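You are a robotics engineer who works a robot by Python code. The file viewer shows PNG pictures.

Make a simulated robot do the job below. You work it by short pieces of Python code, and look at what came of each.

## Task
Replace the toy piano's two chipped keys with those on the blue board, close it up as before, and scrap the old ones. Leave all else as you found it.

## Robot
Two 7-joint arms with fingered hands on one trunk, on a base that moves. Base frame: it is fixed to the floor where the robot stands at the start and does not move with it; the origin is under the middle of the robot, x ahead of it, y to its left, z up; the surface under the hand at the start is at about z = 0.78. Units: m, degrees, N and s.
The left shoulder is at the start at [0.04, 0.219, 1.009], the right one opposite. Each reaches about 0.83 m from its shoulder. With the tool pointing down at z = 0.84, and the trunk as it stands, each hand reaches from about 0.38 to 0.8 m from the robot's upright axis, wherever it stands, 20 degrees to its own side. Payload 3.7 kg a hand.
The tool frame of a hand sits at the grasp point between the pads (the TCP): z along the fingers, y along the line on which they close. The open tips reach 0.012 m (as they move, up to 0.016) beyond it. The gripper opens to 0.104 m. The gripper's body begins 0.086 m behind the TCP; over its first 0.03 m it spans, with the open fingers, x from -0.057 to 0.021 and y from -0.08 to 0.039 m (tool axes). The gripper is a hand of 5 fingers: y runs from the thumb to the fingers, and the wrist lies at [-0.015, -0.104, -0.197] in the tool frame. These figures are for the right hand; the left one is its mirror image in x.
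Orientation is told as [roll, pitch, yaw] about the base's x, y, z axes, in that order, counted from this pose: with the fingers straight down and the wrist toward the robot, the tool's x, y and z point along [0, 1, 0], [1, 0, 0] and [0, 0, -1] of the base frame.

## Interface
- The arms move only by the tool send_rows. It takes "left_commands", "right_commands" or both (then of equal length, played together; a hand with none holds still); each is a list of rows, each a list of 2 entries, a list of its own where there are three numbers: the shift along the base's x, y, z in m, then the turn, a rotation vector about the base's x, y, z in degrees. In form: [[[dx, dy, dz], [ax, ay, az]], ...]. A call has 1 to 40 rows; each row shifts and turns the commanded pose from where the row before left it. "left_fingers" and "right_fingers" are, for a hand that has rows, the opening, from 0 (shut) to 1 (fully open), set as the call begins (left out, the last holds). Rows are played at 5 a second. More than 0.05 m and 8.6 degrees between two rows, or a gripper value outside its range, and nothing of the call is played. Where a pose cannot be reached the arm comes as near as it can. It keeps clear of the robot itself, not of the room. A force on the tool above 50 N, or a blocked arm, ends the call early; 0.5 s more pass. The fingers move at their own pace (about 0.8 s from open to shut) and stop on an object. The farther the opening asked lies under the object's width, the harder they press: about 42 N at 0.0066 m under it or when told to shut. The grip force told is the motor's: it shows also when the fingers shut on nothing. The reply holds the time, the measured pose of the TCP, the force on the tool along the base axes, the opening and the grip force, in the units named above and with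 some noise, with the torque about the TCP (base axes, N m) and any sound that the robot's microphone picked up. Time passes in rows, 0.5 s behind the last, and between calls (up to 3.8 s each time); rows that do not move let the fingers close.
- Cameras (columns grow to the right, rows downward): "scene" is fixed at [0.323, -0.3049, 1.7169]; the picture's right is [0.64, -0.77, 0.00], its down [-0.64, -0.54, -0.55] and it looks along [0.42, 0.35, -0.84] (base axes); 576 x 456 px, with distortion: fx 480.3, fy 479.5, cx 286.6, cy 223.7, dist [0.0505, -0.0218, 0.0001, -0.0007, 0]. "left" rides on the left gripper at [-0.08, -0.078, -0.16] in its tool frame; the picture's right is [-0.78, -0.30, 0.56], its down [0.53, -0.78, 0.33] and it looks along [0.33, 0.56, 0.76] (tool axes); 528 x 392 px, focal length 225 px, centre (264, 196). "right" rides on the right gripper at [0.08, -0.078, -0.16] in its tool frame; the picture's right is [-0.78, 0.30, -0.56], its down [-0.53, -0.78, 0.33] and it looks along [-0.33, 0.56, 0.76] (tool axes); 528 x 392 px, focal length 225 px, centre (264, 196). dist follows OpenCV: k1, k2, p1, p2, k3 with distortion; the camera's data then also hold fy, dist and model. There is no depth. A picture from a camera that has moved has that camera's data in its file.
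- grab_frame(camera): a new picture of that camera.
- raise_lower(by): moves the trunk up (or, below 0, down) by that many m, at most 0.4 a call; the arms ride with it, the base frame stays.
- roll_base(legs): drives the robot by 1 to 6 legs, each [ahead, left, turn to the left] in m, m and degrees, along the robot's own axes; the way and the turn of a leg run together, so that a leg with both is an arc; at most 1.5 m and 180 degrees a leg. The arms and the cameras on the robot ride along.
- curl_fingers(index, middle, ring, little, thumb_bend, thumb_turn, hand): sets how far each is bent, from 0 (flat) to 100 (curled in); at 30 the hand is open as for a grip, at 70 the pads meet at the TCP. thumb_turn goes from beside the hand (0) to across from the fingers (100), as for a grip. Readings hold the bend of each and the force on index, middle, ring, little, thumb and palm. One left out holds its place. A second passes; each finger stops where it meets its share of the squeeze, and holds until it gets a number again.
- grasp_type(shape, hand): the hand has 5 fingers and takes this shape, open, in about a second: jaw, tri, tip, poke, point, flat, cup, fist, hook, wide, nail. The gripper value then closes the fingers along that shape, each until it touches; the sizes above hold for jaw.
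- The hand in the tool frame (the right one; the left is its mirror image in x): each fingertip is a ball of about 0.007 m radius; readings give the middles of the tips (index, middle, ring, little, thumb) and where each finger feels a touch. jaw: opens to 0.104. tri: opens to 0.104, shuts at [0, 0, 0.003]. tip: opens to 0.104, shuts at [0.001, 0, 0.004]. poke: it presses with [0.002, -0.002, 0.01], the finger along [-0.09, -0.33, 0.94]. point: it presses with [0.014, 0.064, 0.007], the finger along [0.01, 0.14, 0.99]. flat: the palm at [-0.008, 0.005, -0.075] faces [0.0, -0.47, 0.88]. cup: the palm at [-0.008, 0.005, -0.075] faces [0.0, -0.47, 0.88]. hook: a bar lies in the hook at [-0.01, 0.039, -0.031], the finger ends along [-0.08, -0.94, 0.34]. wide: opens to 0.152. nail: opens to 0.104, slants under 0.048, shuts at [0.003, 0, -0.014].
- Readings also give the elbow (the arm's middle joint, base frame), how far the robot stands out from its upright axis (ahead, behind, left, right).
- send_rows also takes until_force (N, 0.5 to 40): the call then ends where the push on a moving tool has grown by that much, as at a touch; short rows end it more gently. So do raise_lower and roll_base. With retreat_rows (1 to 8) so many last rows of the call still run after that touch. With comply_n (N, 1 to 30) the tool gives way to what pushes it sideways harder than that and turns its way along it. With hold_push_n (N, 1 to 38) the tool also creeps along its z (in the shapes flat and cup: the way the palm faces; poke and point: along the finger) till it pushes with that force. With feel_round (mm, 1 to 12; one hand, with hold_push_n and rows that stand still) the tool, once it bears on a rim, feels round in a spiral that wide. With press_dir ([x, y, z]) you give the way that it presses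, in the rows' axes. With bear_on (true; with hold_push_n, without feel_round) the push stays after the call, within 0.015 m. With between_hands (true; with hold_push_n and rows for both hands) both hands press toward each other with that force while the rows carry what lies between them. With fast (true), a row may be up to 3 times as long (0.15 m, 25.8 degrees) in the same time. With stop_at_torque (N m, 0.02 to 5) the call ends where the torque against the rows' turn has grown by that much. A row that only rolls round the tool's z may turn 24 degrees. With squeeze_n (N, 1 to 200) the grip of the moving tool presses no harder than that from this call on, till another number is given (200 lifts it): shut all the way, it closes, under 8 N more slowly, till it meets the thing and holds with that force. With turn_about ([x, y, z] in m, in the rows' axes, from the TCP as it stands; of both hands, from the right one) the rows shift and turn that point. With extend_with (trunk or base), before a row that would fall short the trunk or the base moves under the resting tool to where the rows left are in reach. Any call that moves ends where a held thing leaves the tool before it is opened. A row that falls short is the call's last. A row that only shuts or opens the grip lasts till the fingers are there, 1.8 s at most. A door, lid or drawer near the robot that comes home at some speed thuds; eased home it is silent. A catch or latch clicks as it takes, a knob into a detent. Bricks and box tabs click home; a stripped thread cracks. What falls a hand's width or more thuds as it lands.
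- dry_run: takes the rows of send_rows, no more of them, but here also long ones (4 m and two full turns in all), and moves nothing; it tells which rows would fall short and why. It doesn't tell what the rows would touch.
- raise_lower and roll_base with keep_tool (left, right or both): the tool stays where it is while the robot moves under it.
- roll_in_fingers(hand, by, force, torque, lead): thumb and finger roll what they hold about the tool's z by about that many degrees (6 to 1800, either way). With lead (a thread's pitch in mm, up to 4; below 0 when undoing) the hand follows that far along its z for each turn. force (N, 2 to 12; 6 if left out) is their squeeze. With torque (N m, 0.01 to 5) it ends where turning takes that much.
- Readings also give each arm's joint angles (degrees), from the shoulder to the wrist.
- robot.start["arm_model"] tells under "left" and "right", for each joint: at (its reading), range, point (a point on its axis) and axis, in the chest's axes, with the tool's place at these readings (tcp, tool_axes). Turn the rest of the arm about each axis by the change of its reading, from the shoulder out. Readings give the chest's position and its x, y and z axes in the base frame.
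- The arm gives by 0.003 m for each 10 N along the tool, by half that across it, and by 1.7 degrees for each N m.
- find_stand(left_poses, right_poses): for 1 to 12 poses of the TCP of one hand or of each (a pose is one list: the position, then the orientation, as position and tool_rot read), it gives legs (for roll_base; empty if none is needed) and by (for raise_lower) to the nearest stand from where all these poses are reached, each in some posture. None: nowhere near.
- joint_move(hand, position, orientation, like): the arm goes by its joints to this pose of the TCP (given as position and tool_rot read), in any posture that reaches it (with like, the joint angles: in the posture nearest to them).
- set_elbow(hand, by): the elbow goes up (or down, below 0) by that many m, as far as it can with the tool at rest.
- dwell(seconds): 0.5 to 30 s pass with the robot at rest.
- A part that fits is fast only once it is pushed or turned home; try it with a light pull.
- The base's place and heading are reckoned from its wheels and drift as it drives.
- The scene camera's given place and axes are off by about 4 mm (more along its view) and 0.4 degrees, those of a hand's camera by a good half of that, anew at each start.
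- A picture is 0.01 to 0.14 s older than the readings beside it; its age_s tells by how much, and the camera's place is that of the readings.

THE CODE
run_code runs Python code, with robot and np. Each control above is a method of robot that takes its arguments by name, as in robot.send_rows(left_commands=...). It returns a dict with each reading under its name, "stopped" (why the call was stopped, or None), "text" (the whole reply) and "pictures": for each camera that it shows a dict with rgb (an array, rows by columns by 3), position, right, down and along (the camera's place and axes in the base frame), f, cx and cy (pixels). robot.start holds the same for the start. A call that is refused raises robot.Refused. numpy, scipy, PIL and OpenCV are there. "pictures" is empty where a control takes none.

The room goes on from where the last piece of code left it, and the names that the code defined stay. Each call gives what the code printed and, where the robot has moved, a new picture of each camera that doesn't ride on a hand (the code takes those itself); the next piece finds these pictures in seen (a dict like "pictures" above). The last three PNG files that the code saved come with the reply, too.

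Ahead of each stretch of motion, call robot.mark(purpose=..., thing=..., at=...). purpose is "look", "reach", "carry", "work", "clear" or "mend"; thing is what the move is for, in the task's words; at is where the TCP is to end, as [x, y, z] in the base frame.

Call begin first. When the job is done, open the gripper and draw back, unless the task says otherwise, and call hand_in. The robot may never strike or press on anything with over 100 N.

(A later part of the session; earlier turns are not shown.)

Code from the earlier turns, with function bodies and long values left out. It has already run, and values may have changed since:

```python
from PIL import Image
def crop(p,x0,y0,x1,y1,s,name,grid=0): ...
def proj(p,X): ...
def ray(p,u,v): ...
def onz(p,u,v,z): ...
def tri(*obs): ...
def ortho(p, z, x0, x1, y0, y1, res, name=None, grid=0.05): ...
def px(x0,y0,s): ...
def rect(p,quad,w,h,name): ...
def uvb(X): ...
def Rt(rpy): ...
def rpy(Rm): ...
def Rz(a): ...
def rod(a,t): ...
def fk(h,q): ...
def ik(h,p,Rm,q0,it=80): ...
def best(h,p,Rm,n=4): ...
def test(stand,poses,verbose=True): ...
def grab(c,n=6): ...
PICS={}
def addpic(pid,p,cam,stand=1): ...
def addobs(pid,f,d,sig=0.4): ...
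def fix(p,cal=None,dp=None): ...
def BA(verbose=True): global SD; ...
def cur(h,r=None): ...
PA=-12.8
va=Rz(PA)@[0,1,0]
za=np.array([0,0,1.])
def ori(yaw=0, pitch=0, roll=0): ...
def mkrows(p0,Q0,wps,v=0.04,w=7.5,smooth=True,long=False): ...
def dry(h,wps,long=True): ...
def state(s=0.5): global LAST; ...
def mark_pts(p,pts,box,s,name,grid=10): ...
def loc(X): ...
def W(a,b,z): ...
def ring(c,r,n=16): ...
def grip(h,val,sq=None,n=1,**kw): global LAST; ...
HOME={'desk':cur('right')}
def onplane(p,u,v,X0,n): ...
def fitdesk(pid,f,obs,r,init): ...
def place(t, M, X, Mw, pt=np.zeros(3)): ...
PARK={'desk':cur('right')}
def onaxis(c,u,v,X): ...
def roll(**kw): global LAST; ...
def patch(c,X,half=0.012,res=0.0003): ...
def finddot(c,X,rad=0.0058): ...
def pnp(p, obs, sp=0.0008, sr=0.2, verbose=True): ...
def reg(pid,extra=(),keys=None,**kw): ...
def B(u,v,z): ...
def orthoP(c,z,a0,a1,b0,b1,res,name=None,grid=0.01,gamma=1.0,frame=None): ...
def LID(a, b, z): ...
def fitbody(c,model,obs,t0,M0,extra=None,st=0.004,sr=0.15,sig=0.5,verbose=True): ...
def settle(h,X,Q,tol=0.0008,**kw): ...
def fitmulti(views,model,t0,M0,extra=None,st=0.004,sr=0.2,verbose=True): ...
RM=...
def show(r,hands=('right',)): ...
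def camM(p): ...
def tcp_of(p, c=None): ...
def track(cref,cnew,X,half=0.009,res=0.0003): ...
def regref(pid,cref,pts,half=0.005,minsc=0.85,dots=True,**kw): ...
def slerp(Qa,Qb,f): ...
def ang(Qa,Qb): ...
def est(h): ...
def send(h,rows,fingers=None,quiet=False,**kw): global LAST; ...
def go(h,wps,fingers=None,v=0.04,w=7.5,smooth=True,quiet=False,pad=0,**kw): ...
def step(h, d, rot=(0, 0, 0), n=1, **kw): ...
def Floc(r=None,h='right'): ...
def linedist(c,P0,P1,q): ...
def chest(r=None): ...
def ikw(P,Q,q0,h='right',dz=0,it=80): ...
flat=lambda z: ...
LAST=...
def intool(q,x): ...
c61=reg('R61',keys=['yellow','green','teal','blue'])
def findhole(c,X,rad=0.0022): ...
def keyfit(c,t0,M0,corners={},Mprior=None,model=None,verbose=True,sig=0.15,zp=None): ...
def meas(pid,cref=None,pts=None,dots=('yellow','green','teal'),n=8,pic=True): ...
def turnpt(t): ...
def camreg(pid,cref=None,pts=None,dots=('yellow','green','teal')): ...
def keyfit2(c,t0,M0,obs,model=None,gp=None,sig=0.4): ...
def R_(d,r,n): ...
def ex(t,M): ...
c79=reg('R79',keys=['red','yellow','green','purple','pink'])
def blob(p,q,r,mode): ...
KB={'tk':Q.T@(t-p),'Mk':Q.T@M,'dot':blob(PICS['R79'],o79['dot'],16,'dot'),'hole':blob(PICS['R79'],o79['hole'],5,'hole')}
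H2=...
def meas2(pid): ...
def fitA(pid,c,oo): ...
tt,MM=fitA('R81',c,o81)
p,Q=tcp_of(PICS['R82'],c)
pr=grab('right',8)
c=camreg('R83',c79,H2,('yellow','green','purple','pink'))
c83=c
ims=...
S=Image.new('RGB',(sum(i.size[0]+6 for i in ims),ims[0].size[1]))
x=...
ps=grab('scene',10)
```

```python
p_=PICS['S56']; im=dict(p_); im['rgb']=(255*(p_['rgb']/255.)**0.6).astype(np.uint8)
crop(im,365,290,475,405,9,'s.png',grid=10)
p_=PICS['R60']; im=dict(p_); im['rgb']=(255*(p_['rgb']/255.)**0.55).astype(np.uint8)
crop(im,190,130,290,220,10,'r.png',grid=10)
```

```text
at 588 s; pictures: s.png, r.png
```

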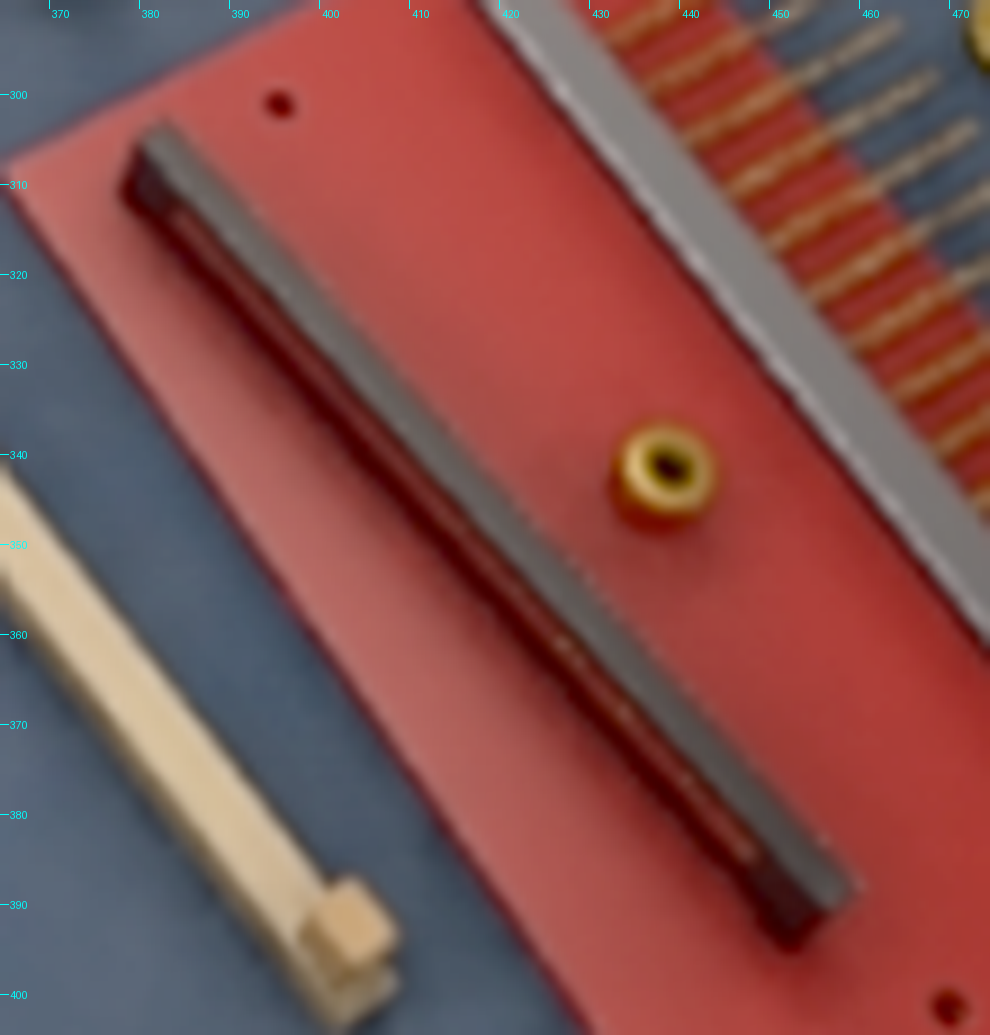

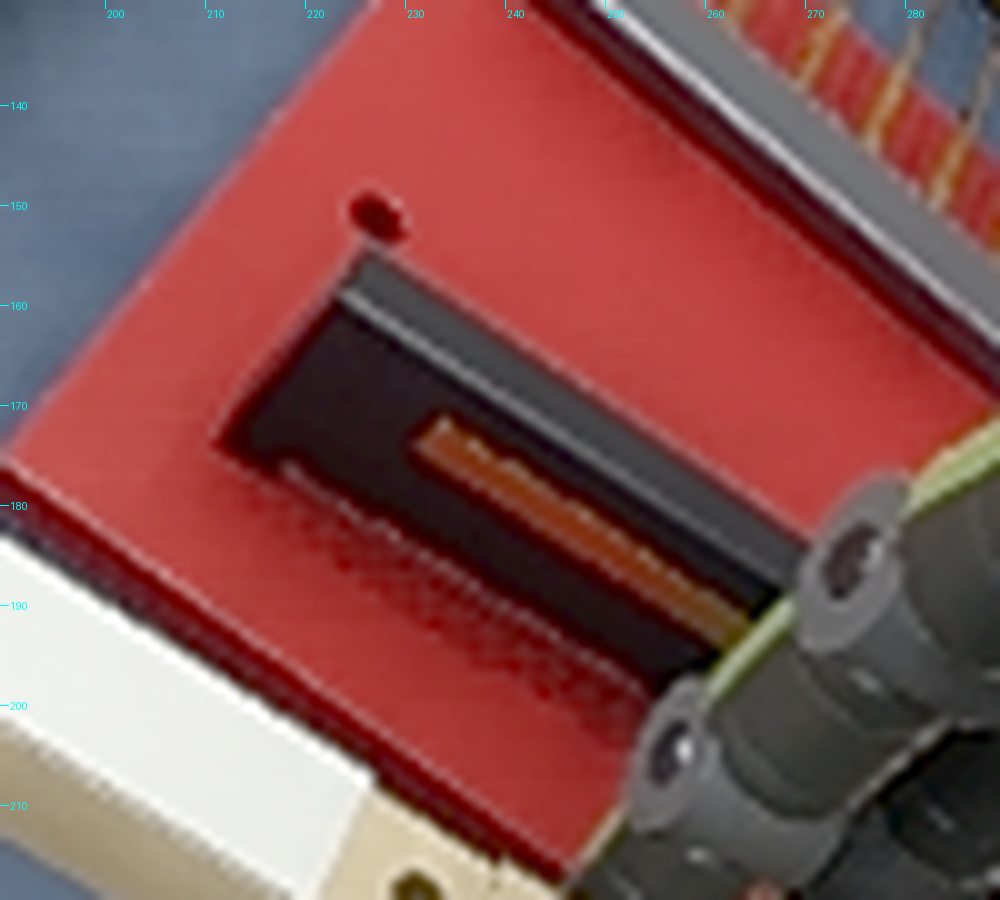

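```python
gs=px(365,290,9); gr=px(190,130,10)
oS={'TBL':gs(166,121),'TFL':gs(133,143),'BFL':gs(118,190),'TFR':gs(830,914),'TBR':gs(861,887),'BFR':gs(790,953)}
oH={'TBL':gr(370,245),'TFL':gr(337,290),'BFL':gr(213,443)}
tR,MR=fitmulti([(fix(PICS['S56']),oS,0.35),(fix(PICS['R60']),oH,0.6)],RM,np.array([0.7224,-0.2963,0.829]),Rz(PA-5),extra=lambda t,M:np.r_[M[2,:2]/0.005,(t[2]-0.8285)/0.0015],st=0.01,sr=0.2)
print(tR)
yR=np.degrees(np.arctan2(MR[1,0],MR[0,0]))-PA; print(yR)
print('post',onz(fix(PICS['S56']),*gs(667,467),0.815), 'holes',onz(fix(PICS['S56']),*gs(280,104),0.797),onz(fix(PICS['S56']),*gs(948,1008),0.797))
Gr=tR+[0,0,-0.003]; Qr=ori(yR,0)
pt,Qt=cur('right')
wps=[(pt+[0,0,0.03],None,0.02),(W(-0.02,-0.06,0.925),ori(75,0)),(Gr+[0,0.03,0.09],ori(yR+8,0)),(Gr+[0,0,0.035],Qr,0.02)]
o=dry('right',wps+[(Gr,Qr)])
q,e,m,el=ikw(Gr,Qr,np.array([85,110,-90,125,60,-60,65.])); print(q.round(),m,uvb(el))
```

```text
res/sig [ 0.5 -1.   1.3 -0.9 -1.3  2.2 -0.4 -0.9 -0.2 -1.  -2.4 -0.6  0.7  0.2  1.8  2.   1.   0.4 -0.1  0.1 -0.2 -0.  -0.   0.4  0.5 -0.5 -1.2] 
 origin [ 0.0216 -0.3917  0.8267] rot [-0.14 -0.15 -0.73] sd [0.6 0.3 1. ] [0.3 0.3 0.2]
[ 0.7219 -0.2956  0.8267]
-0.7331174763626951
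post [ 0.7579 -0.3226  0.815 ] holes [ 0.7836 -0.2126  0.797 ] [ 0.7051 -0.4234  0.797 ]
every row is in reach
right fingertips at the last pose, as now bent (base frame): [[0.741, -0.29, 0.82], [0.737, -0.308, 0.82], [0.71, -0.317, 0.88], [0.706, -0.329, 0.887], [0.705, -0.291, 0.821]]
[ 73. 117. -79. 111.  73. -52.  40.] 30.27820430208 [ 0.413 -0.255  1.055]
at 588 s; pictures: scene
```

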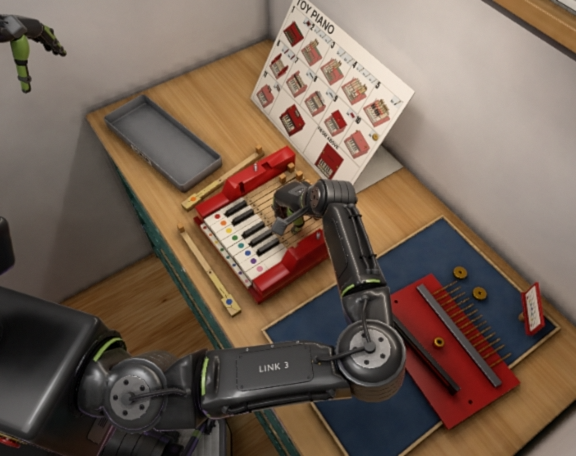

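```python
robot.mark(purpose='reach',thing='key rail',at=list(Gr))
go('right',wps,fingers=0.22,w=8,pad=1)
pr=grab('right',8); addpic('R84',pr,'right'); cr=fix(PICS['R84'])
ps=grab('scene',10); addpic('S84',ps,'scene')
im=dict(cr); im['rgb']=(255*(pr['rgb']/255.)**0.6).astype(np.uint8)
mark_pts(im,[tR+MR@np.array(RM[k]) for k in RM],(90,130,290,290),5,'r.png',grid=10)
orthoP(fix(PICS['S84']),0.8268,-0.18,0.12,-0.14,0.14,0.0003,'o.png',0.02)
```

```text
stopped: None t 592.3
  right pos [0.7233, -0.2942, 0.8592] loc [ 0.0226 -0.39    0.8592] rot [-0.2, -0.1, -13.4] F [0.5, 0.8, 0.4] gap 0.0223 grip 0.1 ff [0.0, 0.0, 0.0, 0.0, 0.1, 0.0]
   q [139.4, 117.3, -109.1, 110.9, 60.5, -88.2, 25.2] elbow(bench) [ 0.445 -0.23   0.91 ] chest z 1.0112
at 592 s; pictures: scene, r.png, o.png
```

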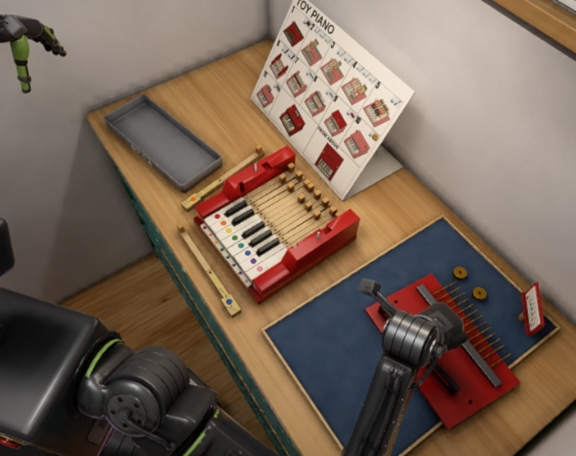

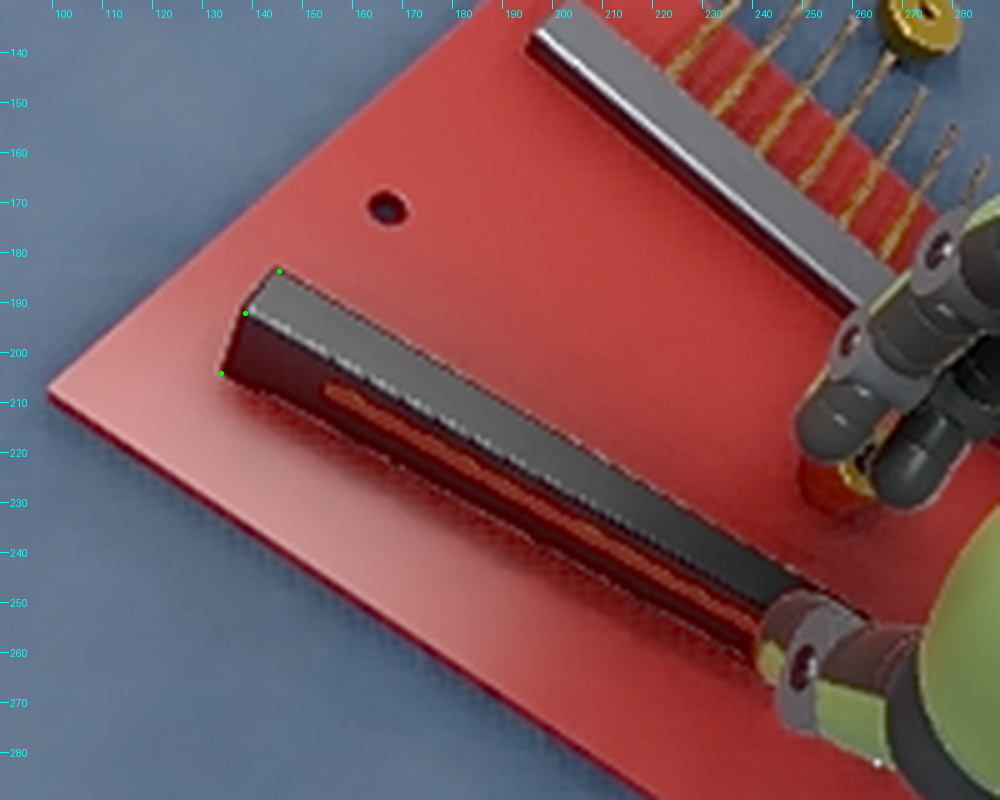

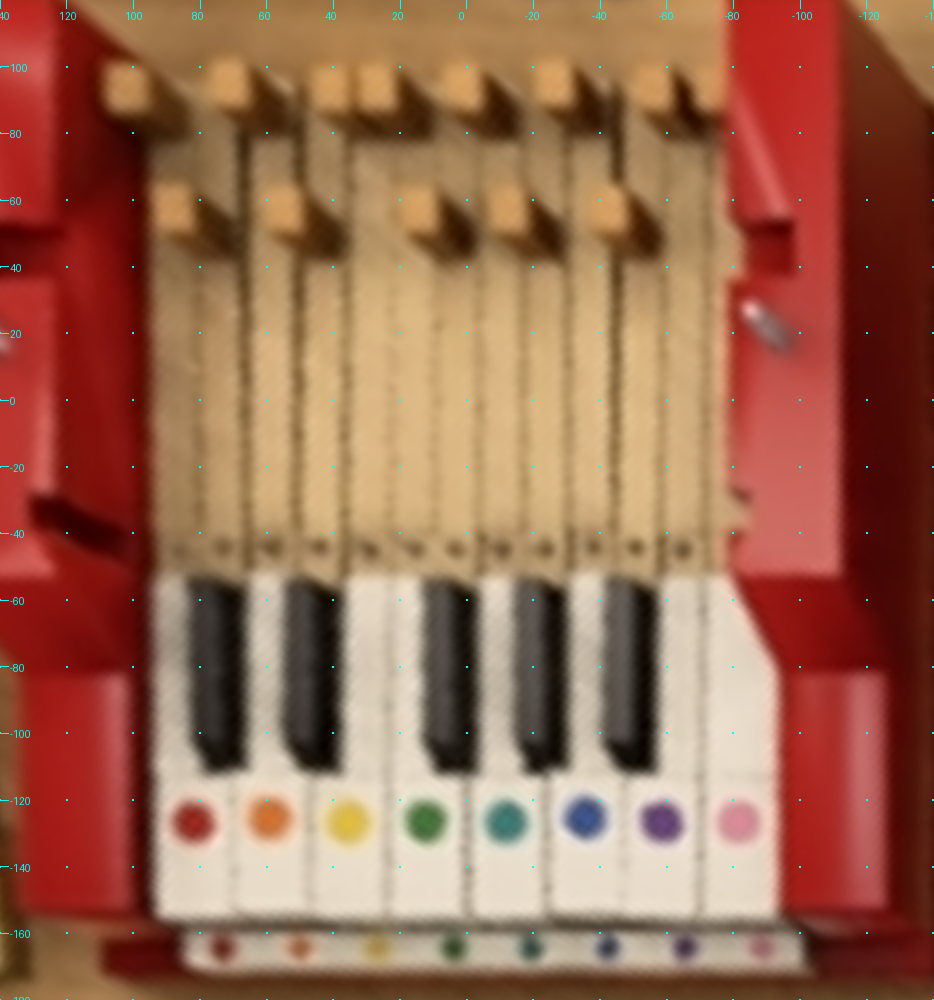

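```python
P,Q_=tcp_of(PICS['R84'])
Gr=tR-0.0012*MR[:,0]+[0,0,-0.003]
d=Gr-P; print(d)
rows=[[[float(x) for x in (np.r_[d[:2],0]*0.5-0.010*za)],[0,0,0]]]*2+[[[0,0,float((d[2]+0.02)/3)],[0,0,0]]]*3
send('right',rows,until_force=3)
pr=grab('right',8); addpic('R85',pr,'right'); cr=fix(PICS['R85']); P,Q_=tcp_of(PICS['R85']); print('rail in tool',Q_.T@(tR-P))
im=dict(cr); im['rgb']=(255*(pr['rgb']/255.)**0.6).astype(np.uint8)
mark_pts(im,[tR+MR@np.array(RM[k]) for k in RM]+[tR+MR@np.array([a,b,0]) for a in (-0.0045,0.0045) for b in (0.05,0.02)],(110,120,310,280),5,'r.png',grid=10)
```

```text
[-0.0012 -0.0017 -0.0367]
stopped: None t 594.2
  right pos [0.7221, -0.2969, 0.8222] loc [ 0.0221 -0.3929  0.8222] rot [-0.2, -0.1, -13.4] F [0.6, -0.4, 0.6] gap 0.0223 grip 0.0 ff [0.1, 0.0, 0.0, 0.1, 0.0, 0.0]
   q [138.7, 121.0, -113.6, 111.5, 57.7, -82.9, 24.8] elbow(bench) [ 0.429 -0.229  0.896] chest z 1.0117
rail in tool [ 0.0006  0.0011 -0.0038]
at 594 s; pictures: scene, r.png
```

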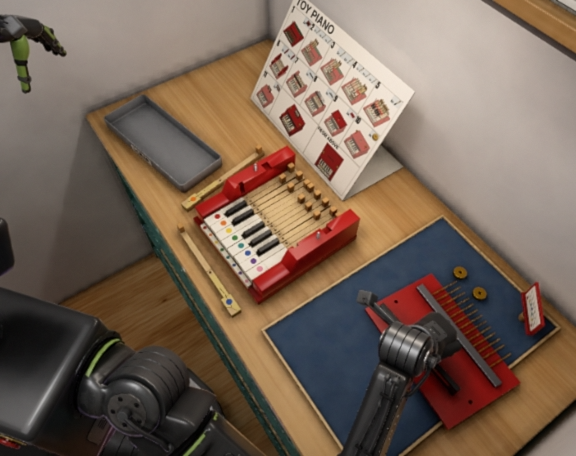

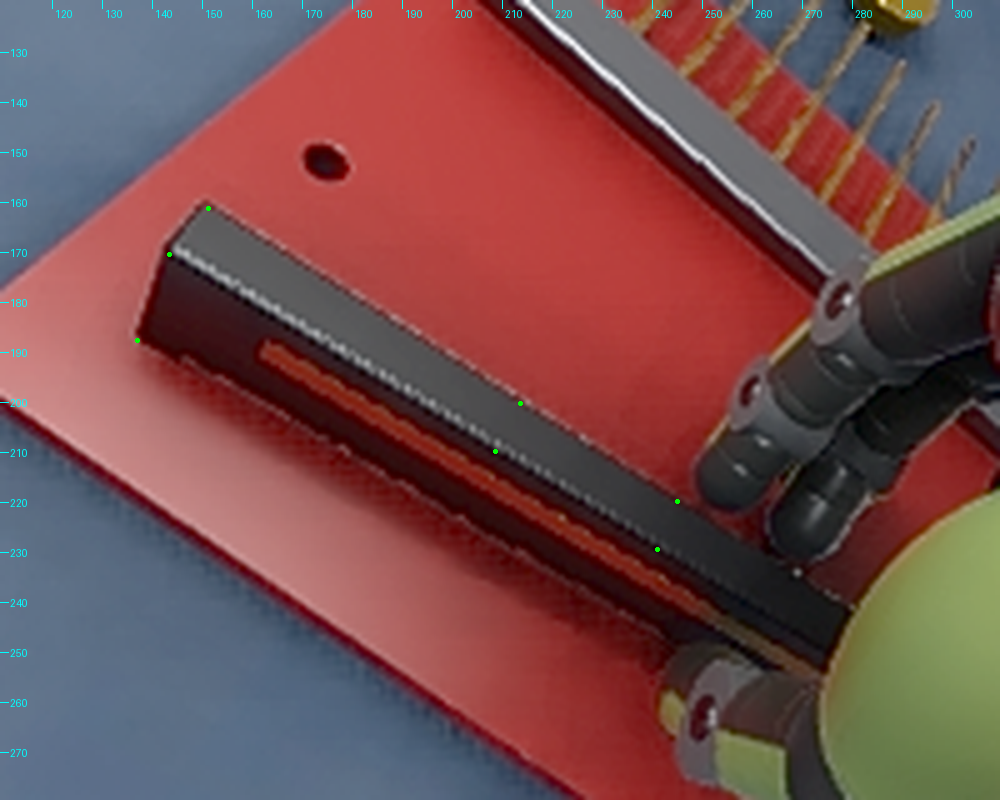

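```python
grip('right',0.0,sq=6,n=3)
pr=grab('right',6); addpic('R86',pr,'right')
pt,Qt=cur('right'); ff=LAST['right_finger forces']
robot.mark(purpose='carry',thing='key rail',at=list(W(-0.049,0,0.863)))
if min(ff[0],ff[1])>1.5:
    go('right',[(pt+[0,0,0.012],None,0.006),(pt+[0,0,0.05],None,0.015)])
pr=grab('right',8); addpic('R87',pr,'right')
def gam(p,g_=0.6):
    q=dict(p); q['rgb']=(255*(p['rgb']/255.)**g_).astype(np.uint8); return q
crop(gam(PICS['R86']),110,120,310,280,5,'r0.png',grid=10)
crop(gam(pr),110,120,310,280,5,'r.png',grid=10)
Pr=W(-0.0492,0,0.912)
wps=[(np.array([0.725,-0.26,0.935]),None,0.03),(W(-0.0492,-0.03,0.94),ori(0,0),0.035),(Pr,ori(0,0),0.015)]
o=dry('right',wps+[(W(-0.0492,0,0.863),ori(0,0))])
```

```text
stopped: None t 595.7
  right pos [0.722, -0.2969, 0.8217] loc [ 0.022  -0.393   0.8217] rot [-0.2, -0.1, -13.4] F [0.03, 0.02, 0.21] gap 0.0064 grip 6.3 ff [3.1, 3.0, 0.0, 0.0, 6.1, 0.0]
   q [138.7, 121.0, -113.7, 111.5, 57.7, -82.8, 24.8] elbow(bench) [ 0.429 -0.229  0.896] chest z 1.0116
   touch [[0.0089, 0.0032, 0.0041], [-0.009, 0.0034, 0.0037], None, None, [-0.0005, -0.0074, 0.003]]
   tips [[0.0087, 0.0091, 0.0038], [-0.0087, 0.0081, 0.0034], [-0.0248, -0.0066, -0.0605], [-0.0365, -0.0077, -0.0675], [-0.0001, -0.0119, 0.0038]]
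stopped: None t 597.4
  right pos [0.7213, -0.2965, 0.8726] loc [ 0.0212 -0.3927  0.8726] rot [-0.2, -0.1, -13.4] F [-0.6, 0.5, 0.2] gap 0.0064 grip 5.8 ff [3.1, 3.0, 0.1, 0.1, 6.1, 0.0]
   q [140.1, 116.7, -107.5, 110.5, 61.2, -90.2, 24.4] elbow(bench) [ 0.446 -0.228  0.913] chest z 1.0111
   touch [[0.0093, 0.0024, 0.0036], [-0.009, 0.0024, 0.0042], None, None, [-0.0001, -0.0066, 0.0034]]
every row is in reach
right fingertips at the last pose, as now bent (base frame): [[0.751, 0.108, 0.858], [0.746, 0.091, 0.858], [0.73, 0.078, 0.928], [0.726, 0.067, 0.932], [0.728, 0.104, 0.859]]
at 597 s; pictures: scene, r0.png, r.png
```

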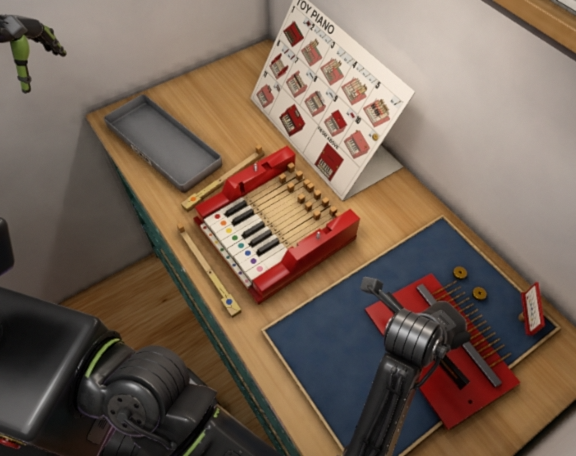

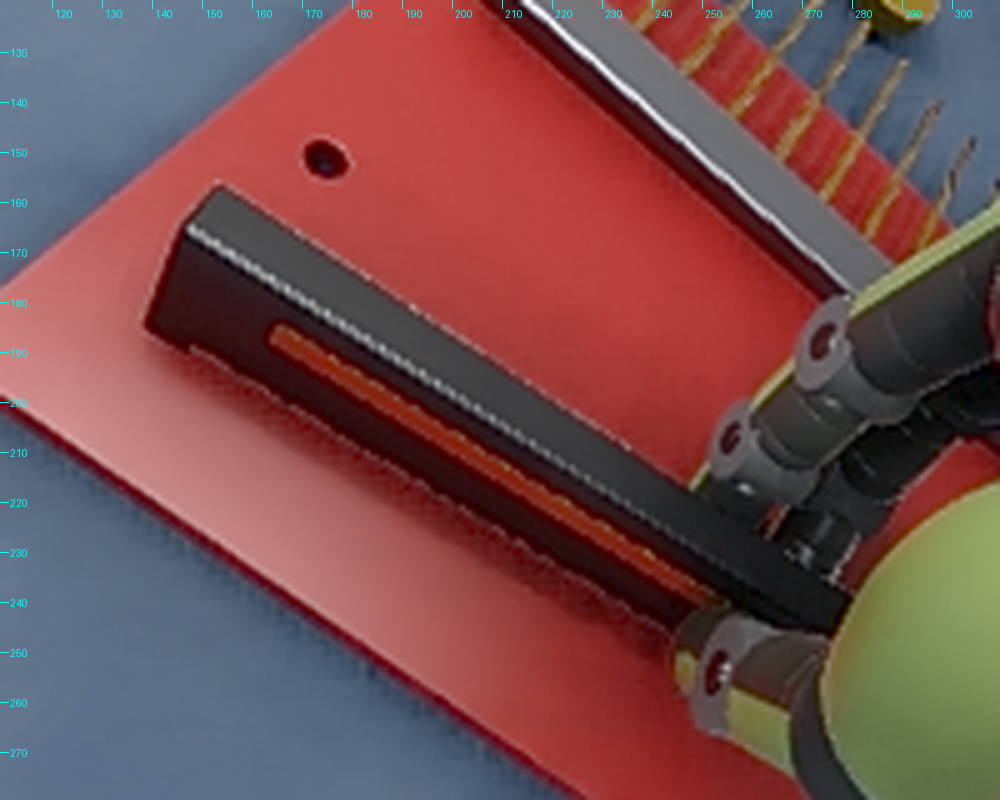

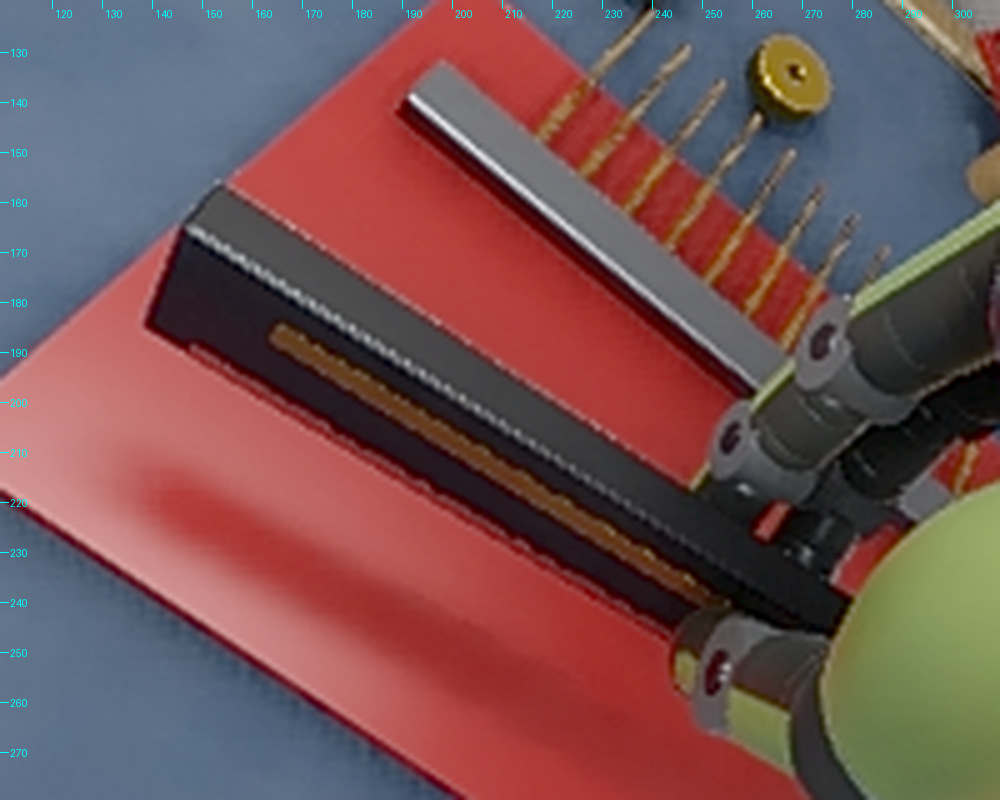

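```python
g5=px(110,120,5); c86=fix(PICS['R86']); P86,Q86=tcp_of(PICS['R86'])
oH={'TBL':g5(219,183),'TFL':g5(183,228),'BFL':g5(145,326)}
EB=[g5(400,298),g5(680,482)]; EF=[g5(400,357),g5(700,549)]; EBo=[g5(400,474),g5(660,624)]
def railex(c,t,M,EB,EF):
    o=[linedist(c,t+M@np.array([0.0045,0.1,0]),t+M@np.array([0.0045,0,0]),q)/0.5 for q in EB]
    o+=[linedist(c,t+M@np.array([-0.0040,0.1,0]),t+M@np.array([-0.0040,0,0]),q)/0.5 for q in EF]
    return o
t,M=fitmulti([(c86,oH,0.4)],RM,tR,MR,extra=lambda t,M:np.r_[railex(c86,t,M,EB,EF),M[2,1]/0.002,M[2,0]/0.02,(t[2]-0.8267)/0.0005,(t-tR)@MR[:,1]/0.0007],st=0.004,sr=0.1)
tr=Q86.T@(t-P86); Mr=Q86.T@M; print(tr)
Pr,Qr=place(tr,Mr,W(-0.0482,0,0.8665+0.043),Rz(PA)); print(loc(Pr),rpy(Qr))
wps=[(np.array([0.725,-0.26,0.935]),None,0.03),(Pr+0.028*za-0.03*va,Qr,0.035),(Pr+0.012*za,Qr,0.02),(Pr,Qr,0.01)]
go('right',wps,pad=1)
pr=grab('right',10); addpic('R88',pr,'right'); ps=grab('scene',10); addpic('S88',ps,'scene')
crop(gam(pr,0.8),0,0,528,392,2,'r0.png')
crop(gam(pr),110,120,310,280,5,'r.png',grid=10)
crop(ps,200,150,350,300,6.5,'s.png')
```

```text
res/sig [ 0.9  0.8 -0.   0.1 -0.3 -1.8  0.8 -0.   0.   0.1  0.4 -0.1 -0.7  0.4 -1.1  0.4 -0.1 -1.8  0.3  1. ] 
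 origin [ 0.0247 -0.391   0.8269] rot [-0.01  2.12 -1.13] sd [0.5 0.2 0.5] [0.2 0.8 0.3]
[ 0.0012  0.0043 -0.0044]
[-0.0523 -0.0013  0.9049] [ -0.1717  -2.2914 -12.2517]
stopped: None t 601.7
  right pos [0.7372, 0.101, 0.9038] loc [-0.0514 -0.0016  0.9038] rot [-0.2, -2.1, -12.4] F [-1.2, -0.2, 0.1] gap 0.0037 grip 5.6 ff [2.7, 2.8, 0.0, 0.1, 5.4, 0.1]
   q [125.0, 49.7, -114.1, 120.6, 72.3, -90.1, 102.1] elbow(bench) [ 0.622 -0.021  1.128] chest z 1.0107
   touch [[0.0087, 0.0031, 0.0047], [-0.0079, 0.0033, 0.0037], None, None, [-0.0013, -0.0054, 0.0032]]
at 602 s; pictures: scene, r0.png, r.png, s.png
```

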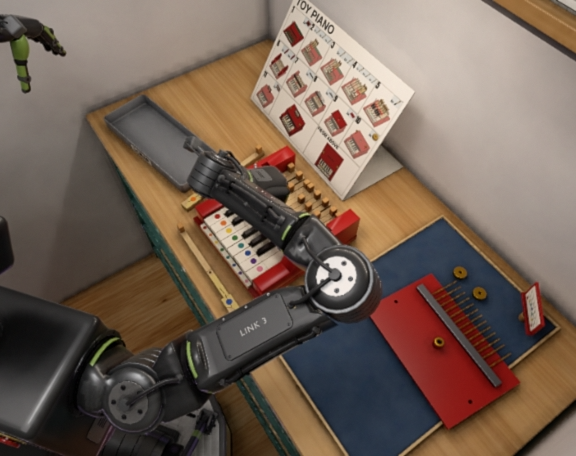

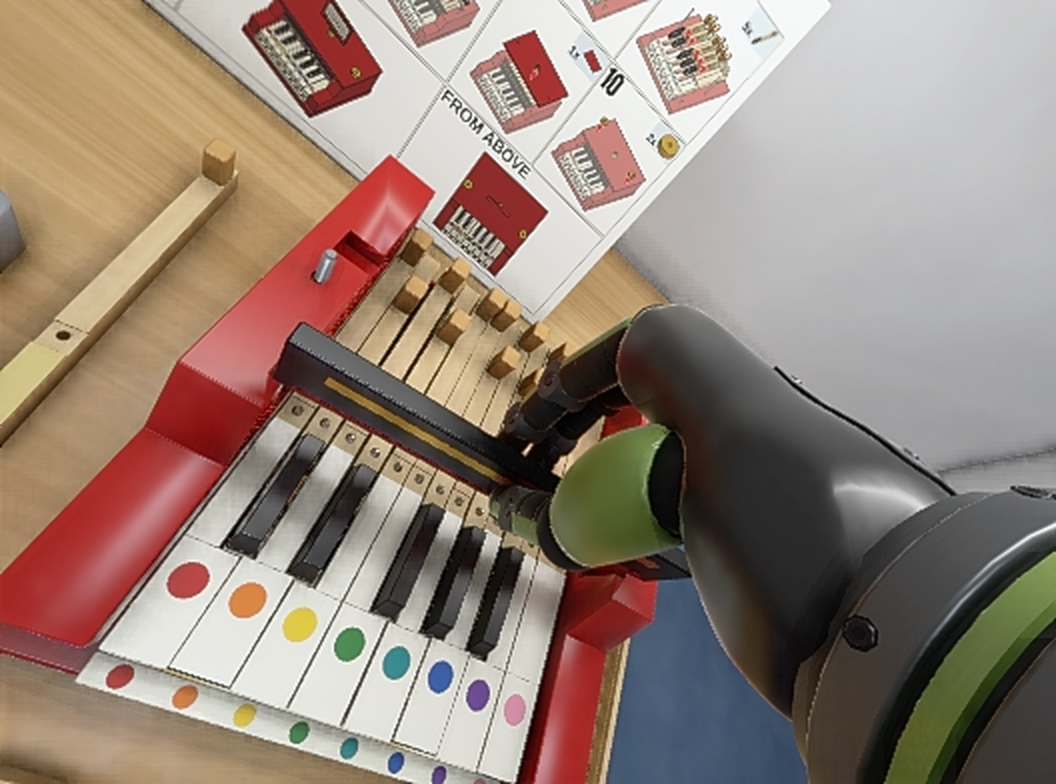

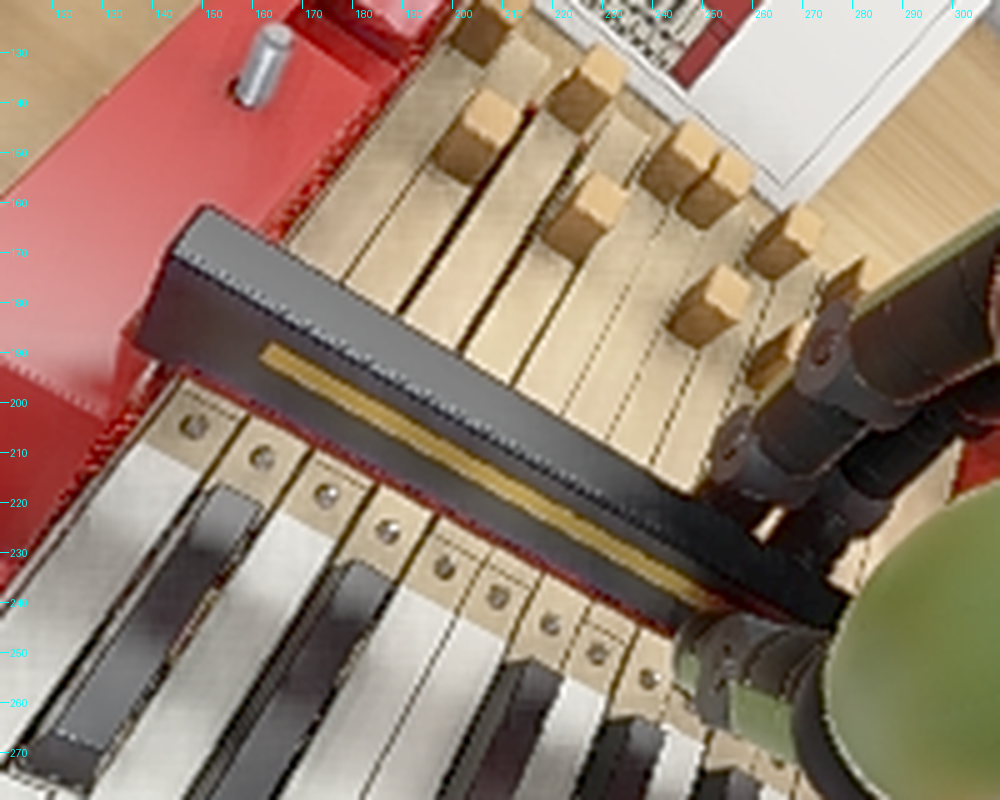

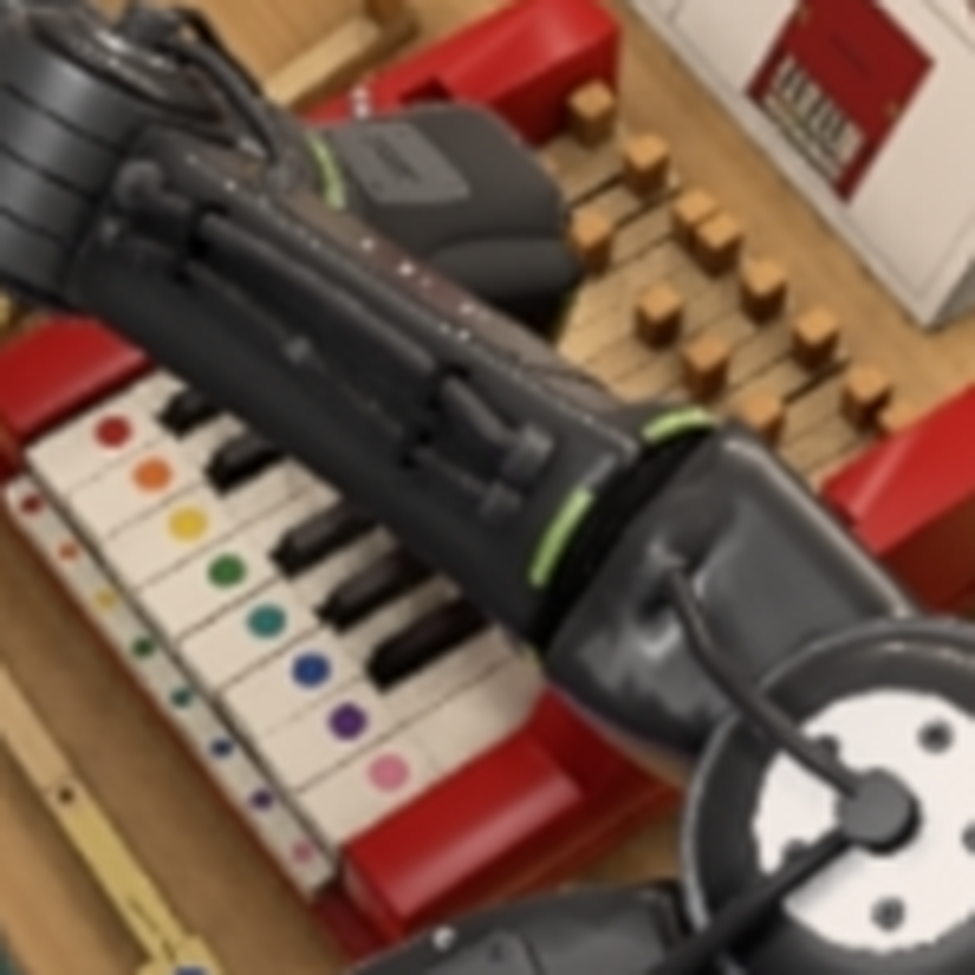

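```python
HP=[W(-0.045,b,0.8268) for b in (0.0296,0.016,0.0031,-0.0104)]
c88=camreg('R88',c61,HP,('red','yellow','green','teal','purple','pink')); p,Q=tcp_of(PICS['R88'],c88); print(loc(p).round(4),rpy(Q).round(2),loc(c88['position']))
slots=[W(a,b,0.8675) for a in (-0.0533,-0.0427) for b in (0.1030,0.0955,-0.0965,-0.1030)]
mark_pts(gam(c88,0.5),slots,(120,150,190,210),14,'r.png',grid=10)
mark_pts(gam(c88,0.45),slots,(280,250,360,320),12,'r2.png',grid=10)
```

```text
pnp n=9 dpos [ 0.1 -0.2 -0.2] drot [-0.08  0.03 -0.04] err [0.3 0.2 0.2 0.4 0.1 0.1 0.  0.4 0.5]
[-0.0536 -0.0022  0.9045] [ -0.25  -2.02 -12.27] [-0.1357  0.0787  1.0591]
at 602 s; pictures: r.png, r2.png
```

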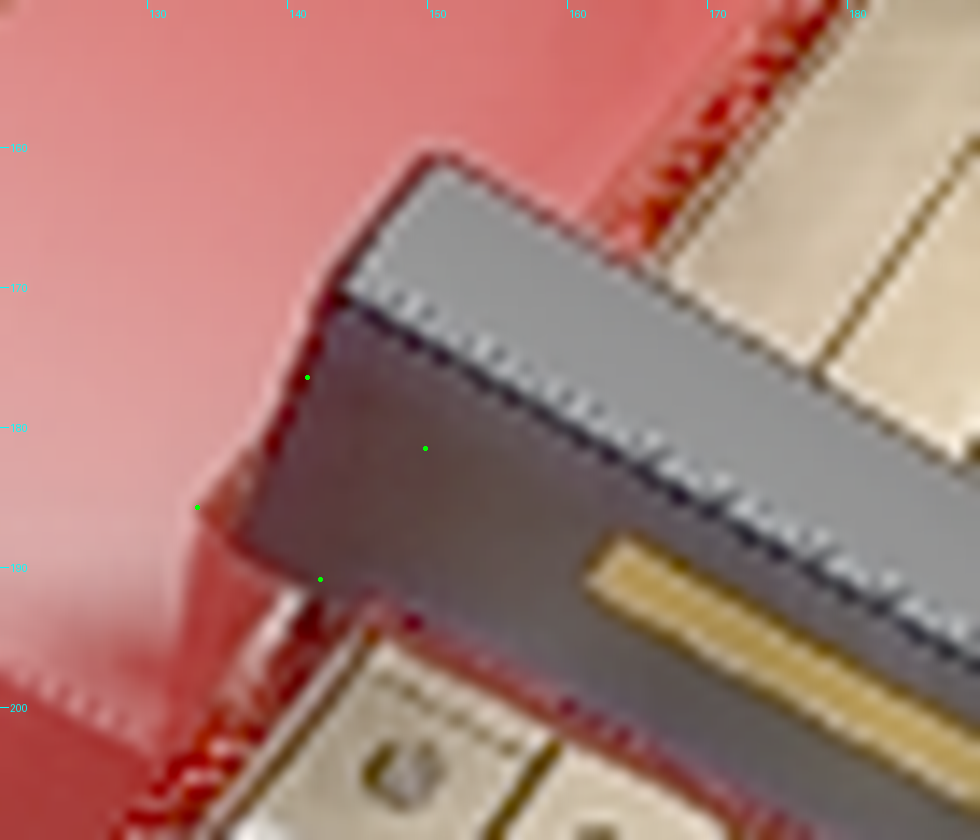

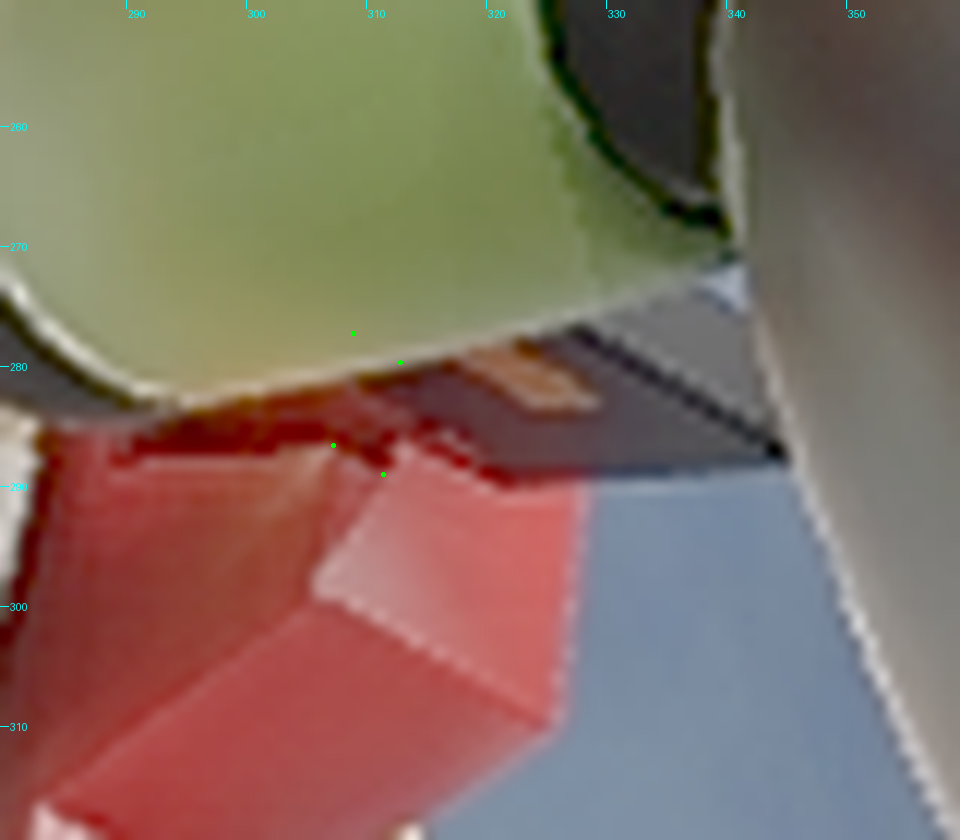

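```python
gl=px(120,150,14); gr=px(280,250,12)
oH={'TBL':gl(437,147),'TFL':gl(333,290),'BFL':gl(229,540),'BFR':gr(508,490),'TFR':gr(800,463)}
EB=[gl(640,265),gl(950,462),g5(680,488)]; EF=[gl(640,465),gl(950,655),gr(600,343),gr(750,432)]
def railex(c,t,M,EB,EF):
    o=[linedist(c,t+M@np.array([0.0045,0.1,0]),t+M@np.array([0.0045,0,0]),q)/0.5 for q in EB]
    o+=[linedist(c,t+M@np.array([-0.0045,0.1,0]),t+M@np.array([-0.0045,0,0]),q)/0.5 for q in EF]
    return o
t0=p+Q@tr; M0=Q@Mr
t,M=fitmulti([(c88,oH,0.35)],RM,t0,M0,extra=lambda t,M:np.r_[railex(c88,t,M,EB,EF),(t[2]-t0[2])/0.001],st=0.004,sr=0.1)
def railrep(t,M):
    print(' left foot',loc(t+M@[0,0.101,-0.032]).round(4),'right foot',loc(t+M@[0,-0.101,-0.032]).round(4),'top',loc(t).round(4))
railrep(t,M); print('in tool',Q.T@(t-p))
```

```text
res/sig [-0.1  0.8 -0.7 -2.   1.5  1.4 -1.5 -0.7  0.6  0.1 -0.7  0.1  0.7 -0.2  0.1  0.2 -1.1  0.1 -0.9  0.5  1.6 -0.4 -0.1  3. ] 
 origin [-0.0522 -0.0013  0.9121] rot [-1.2   0.34  1.  ] sd [0.5 0.3 0.8] [0.5 0.6 0.3]
 left foot [-0.0541  0.099   0.878 ] right foot [-0.0506 -0.1029  0.8822] top [-0.0522 -0.0013  0.9121]
in tool [ 0.0009  0.0017 -0.0075]
at 602 s; pictures: none, as the robot has not moved
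```

```python
for L in (0.101,0.102,0.1025):
    RM2={k:(v[0],np.sign(v[1])*L,v[2]) for k,v in RM.items()}
    t,M=fitmulti([(c88,oH,0.35)],RM2,t0,M0,extra=lambda t,M:np.r_[railex(c88,t,M,EB,EF),(t[2]-t0[2])/0.0005],st=0.004,sr=0.1)
    railrep(t,M)
cS=fix(PICS['S56']); print(np.linalg.norm(onz(cS,*oS['TBL'],0.8267)-onz(cS,*oS['TBR'],0.8267)),np.linalg.norm(onz(cS,*oS['TFL'],0.8267)-onz(cS,*oS['TFR'],0.8267)))
```

```text
res/sig [-0.4  1.2 -0.8 -2.5  3.4  1.4 -1.2 -0.2 -0.1 -0.3 -0.4  0.1  0.4 -0.4  0.1  0.1 -1.4 -0.2 -1.   0.7  1.8 -0.3 -0.1  2.9] 
 origin [-0.0514 -0.0007  0.9106] rot [-2.19  0.52  0.45] sd [0.5 0.3 0.8] [0.6 0.6 0.3]
 left foot [-0.0525  0.0989  0.8747] right foot [-0.0508 -0.1029  0.8825] top [-0.0514 -0.0007  0.9106]
res/sig [-0.3  1.1 -0.6 -2.4  2.   1.2 -1.1 -0.4  0.1 -0.2 -0.4 -0.1  0.2 -0.2  0.1  0.1 -1.4 -0.2 -1.1  0.7  1.8 -0.3 -0.1  1.9] 
 origin [-0.0511 -0.0019  0.91  ] rot [-1.51  0.66  0.81] sd [0.4 0.2 0.6] [0.4 0.6 0.2]
 left foot [-0.0529  0.0982  0.8754] right foot [-0.05   -0.1037  0.8807] top [-0.0511 -0.0019  0.91  ]
res/sig [-0.3  1.1 -0.5 -2.3  1.4  1.  -0.9 -0.5  0.2 -0.1 -0.4 -0.3  0.2 -0.2  0.1  0.2 -1.3 -0.2 -1.1  0.7  1.8 -0.3 -0.1  1.4] 
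 origin [-0.0509 -0.0025  0.9098] rot [-1.17  0.67  0.99] sd [0.4 0.2 0.5] [0.4 0.6 0.2]
 left foot [-0.0531  0.0978  0.8757] right foot [-0.0495 -0.1041  0.8799] top [-0.0509 -0.0025  0.9098]
0.2020829745431705 0.20247372533347832
at 602 s; pictures: none, as the robot has not moved
```

```python
send('right',R_((0.0035,0.002,-0.0055),(0,0,-0.7),3),turn_about=turnpt(t),until_force=3)
def railpic(pid):
    pr=grab('right',8); addpic(pid,pr,'right'); c=camreg(pid,c61,HP,('red','yellow','green','teal','purple','pink')); p,Q=tcp_of(PICS[pid],c); print(loc(p).round(4),rpy(Q).round(2))
    mark_pts(gam(c,0.5),slots,(120,150,190,210),14,'r.png',grid=10)
    mark_pts(gam(c,0.45),slots,(280,250,360,320),12,'r2.png',grid=10)
    return c,p,Q
c,p,Q=railpic('R89')
```

```text
stopped: None t 602.8
  right pos [0.7403, 0.103, 0.8976] loc [-0.0488  0.0011  0.8976] rot [-0.3, -2.1, -12.7] F [-1.0, -0.2, -1.2] gap 0.0044 grip 5.8 ff [2.9, 3.2, 0.0, 0.1, 5.9, 0.0]
   q [123.9, 49.0, -114.4, 119.8, 71.6, -89.7, 102.7] elbow(bench) [ 0.617 -0.019  1.129] chest z 1.0107
   touch [[0.009, 0.0032, 0.0041], [-0.0085, 0.0039, 0.004], None, None, [-0.0012, -0.006, 0.0028]]
pnp n=7 dpos [ 0.1 -0.6 -0.2] drot [-0.01  0.1   0.04] err [0.2 0.2 0.2 0.4 0.  0.1 0.5]
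[-0.0504  0.0012  0.8988] [ -0.4   -2.05 -12.76]
at 603 s; pictures: scene, r.png, r2.png
```

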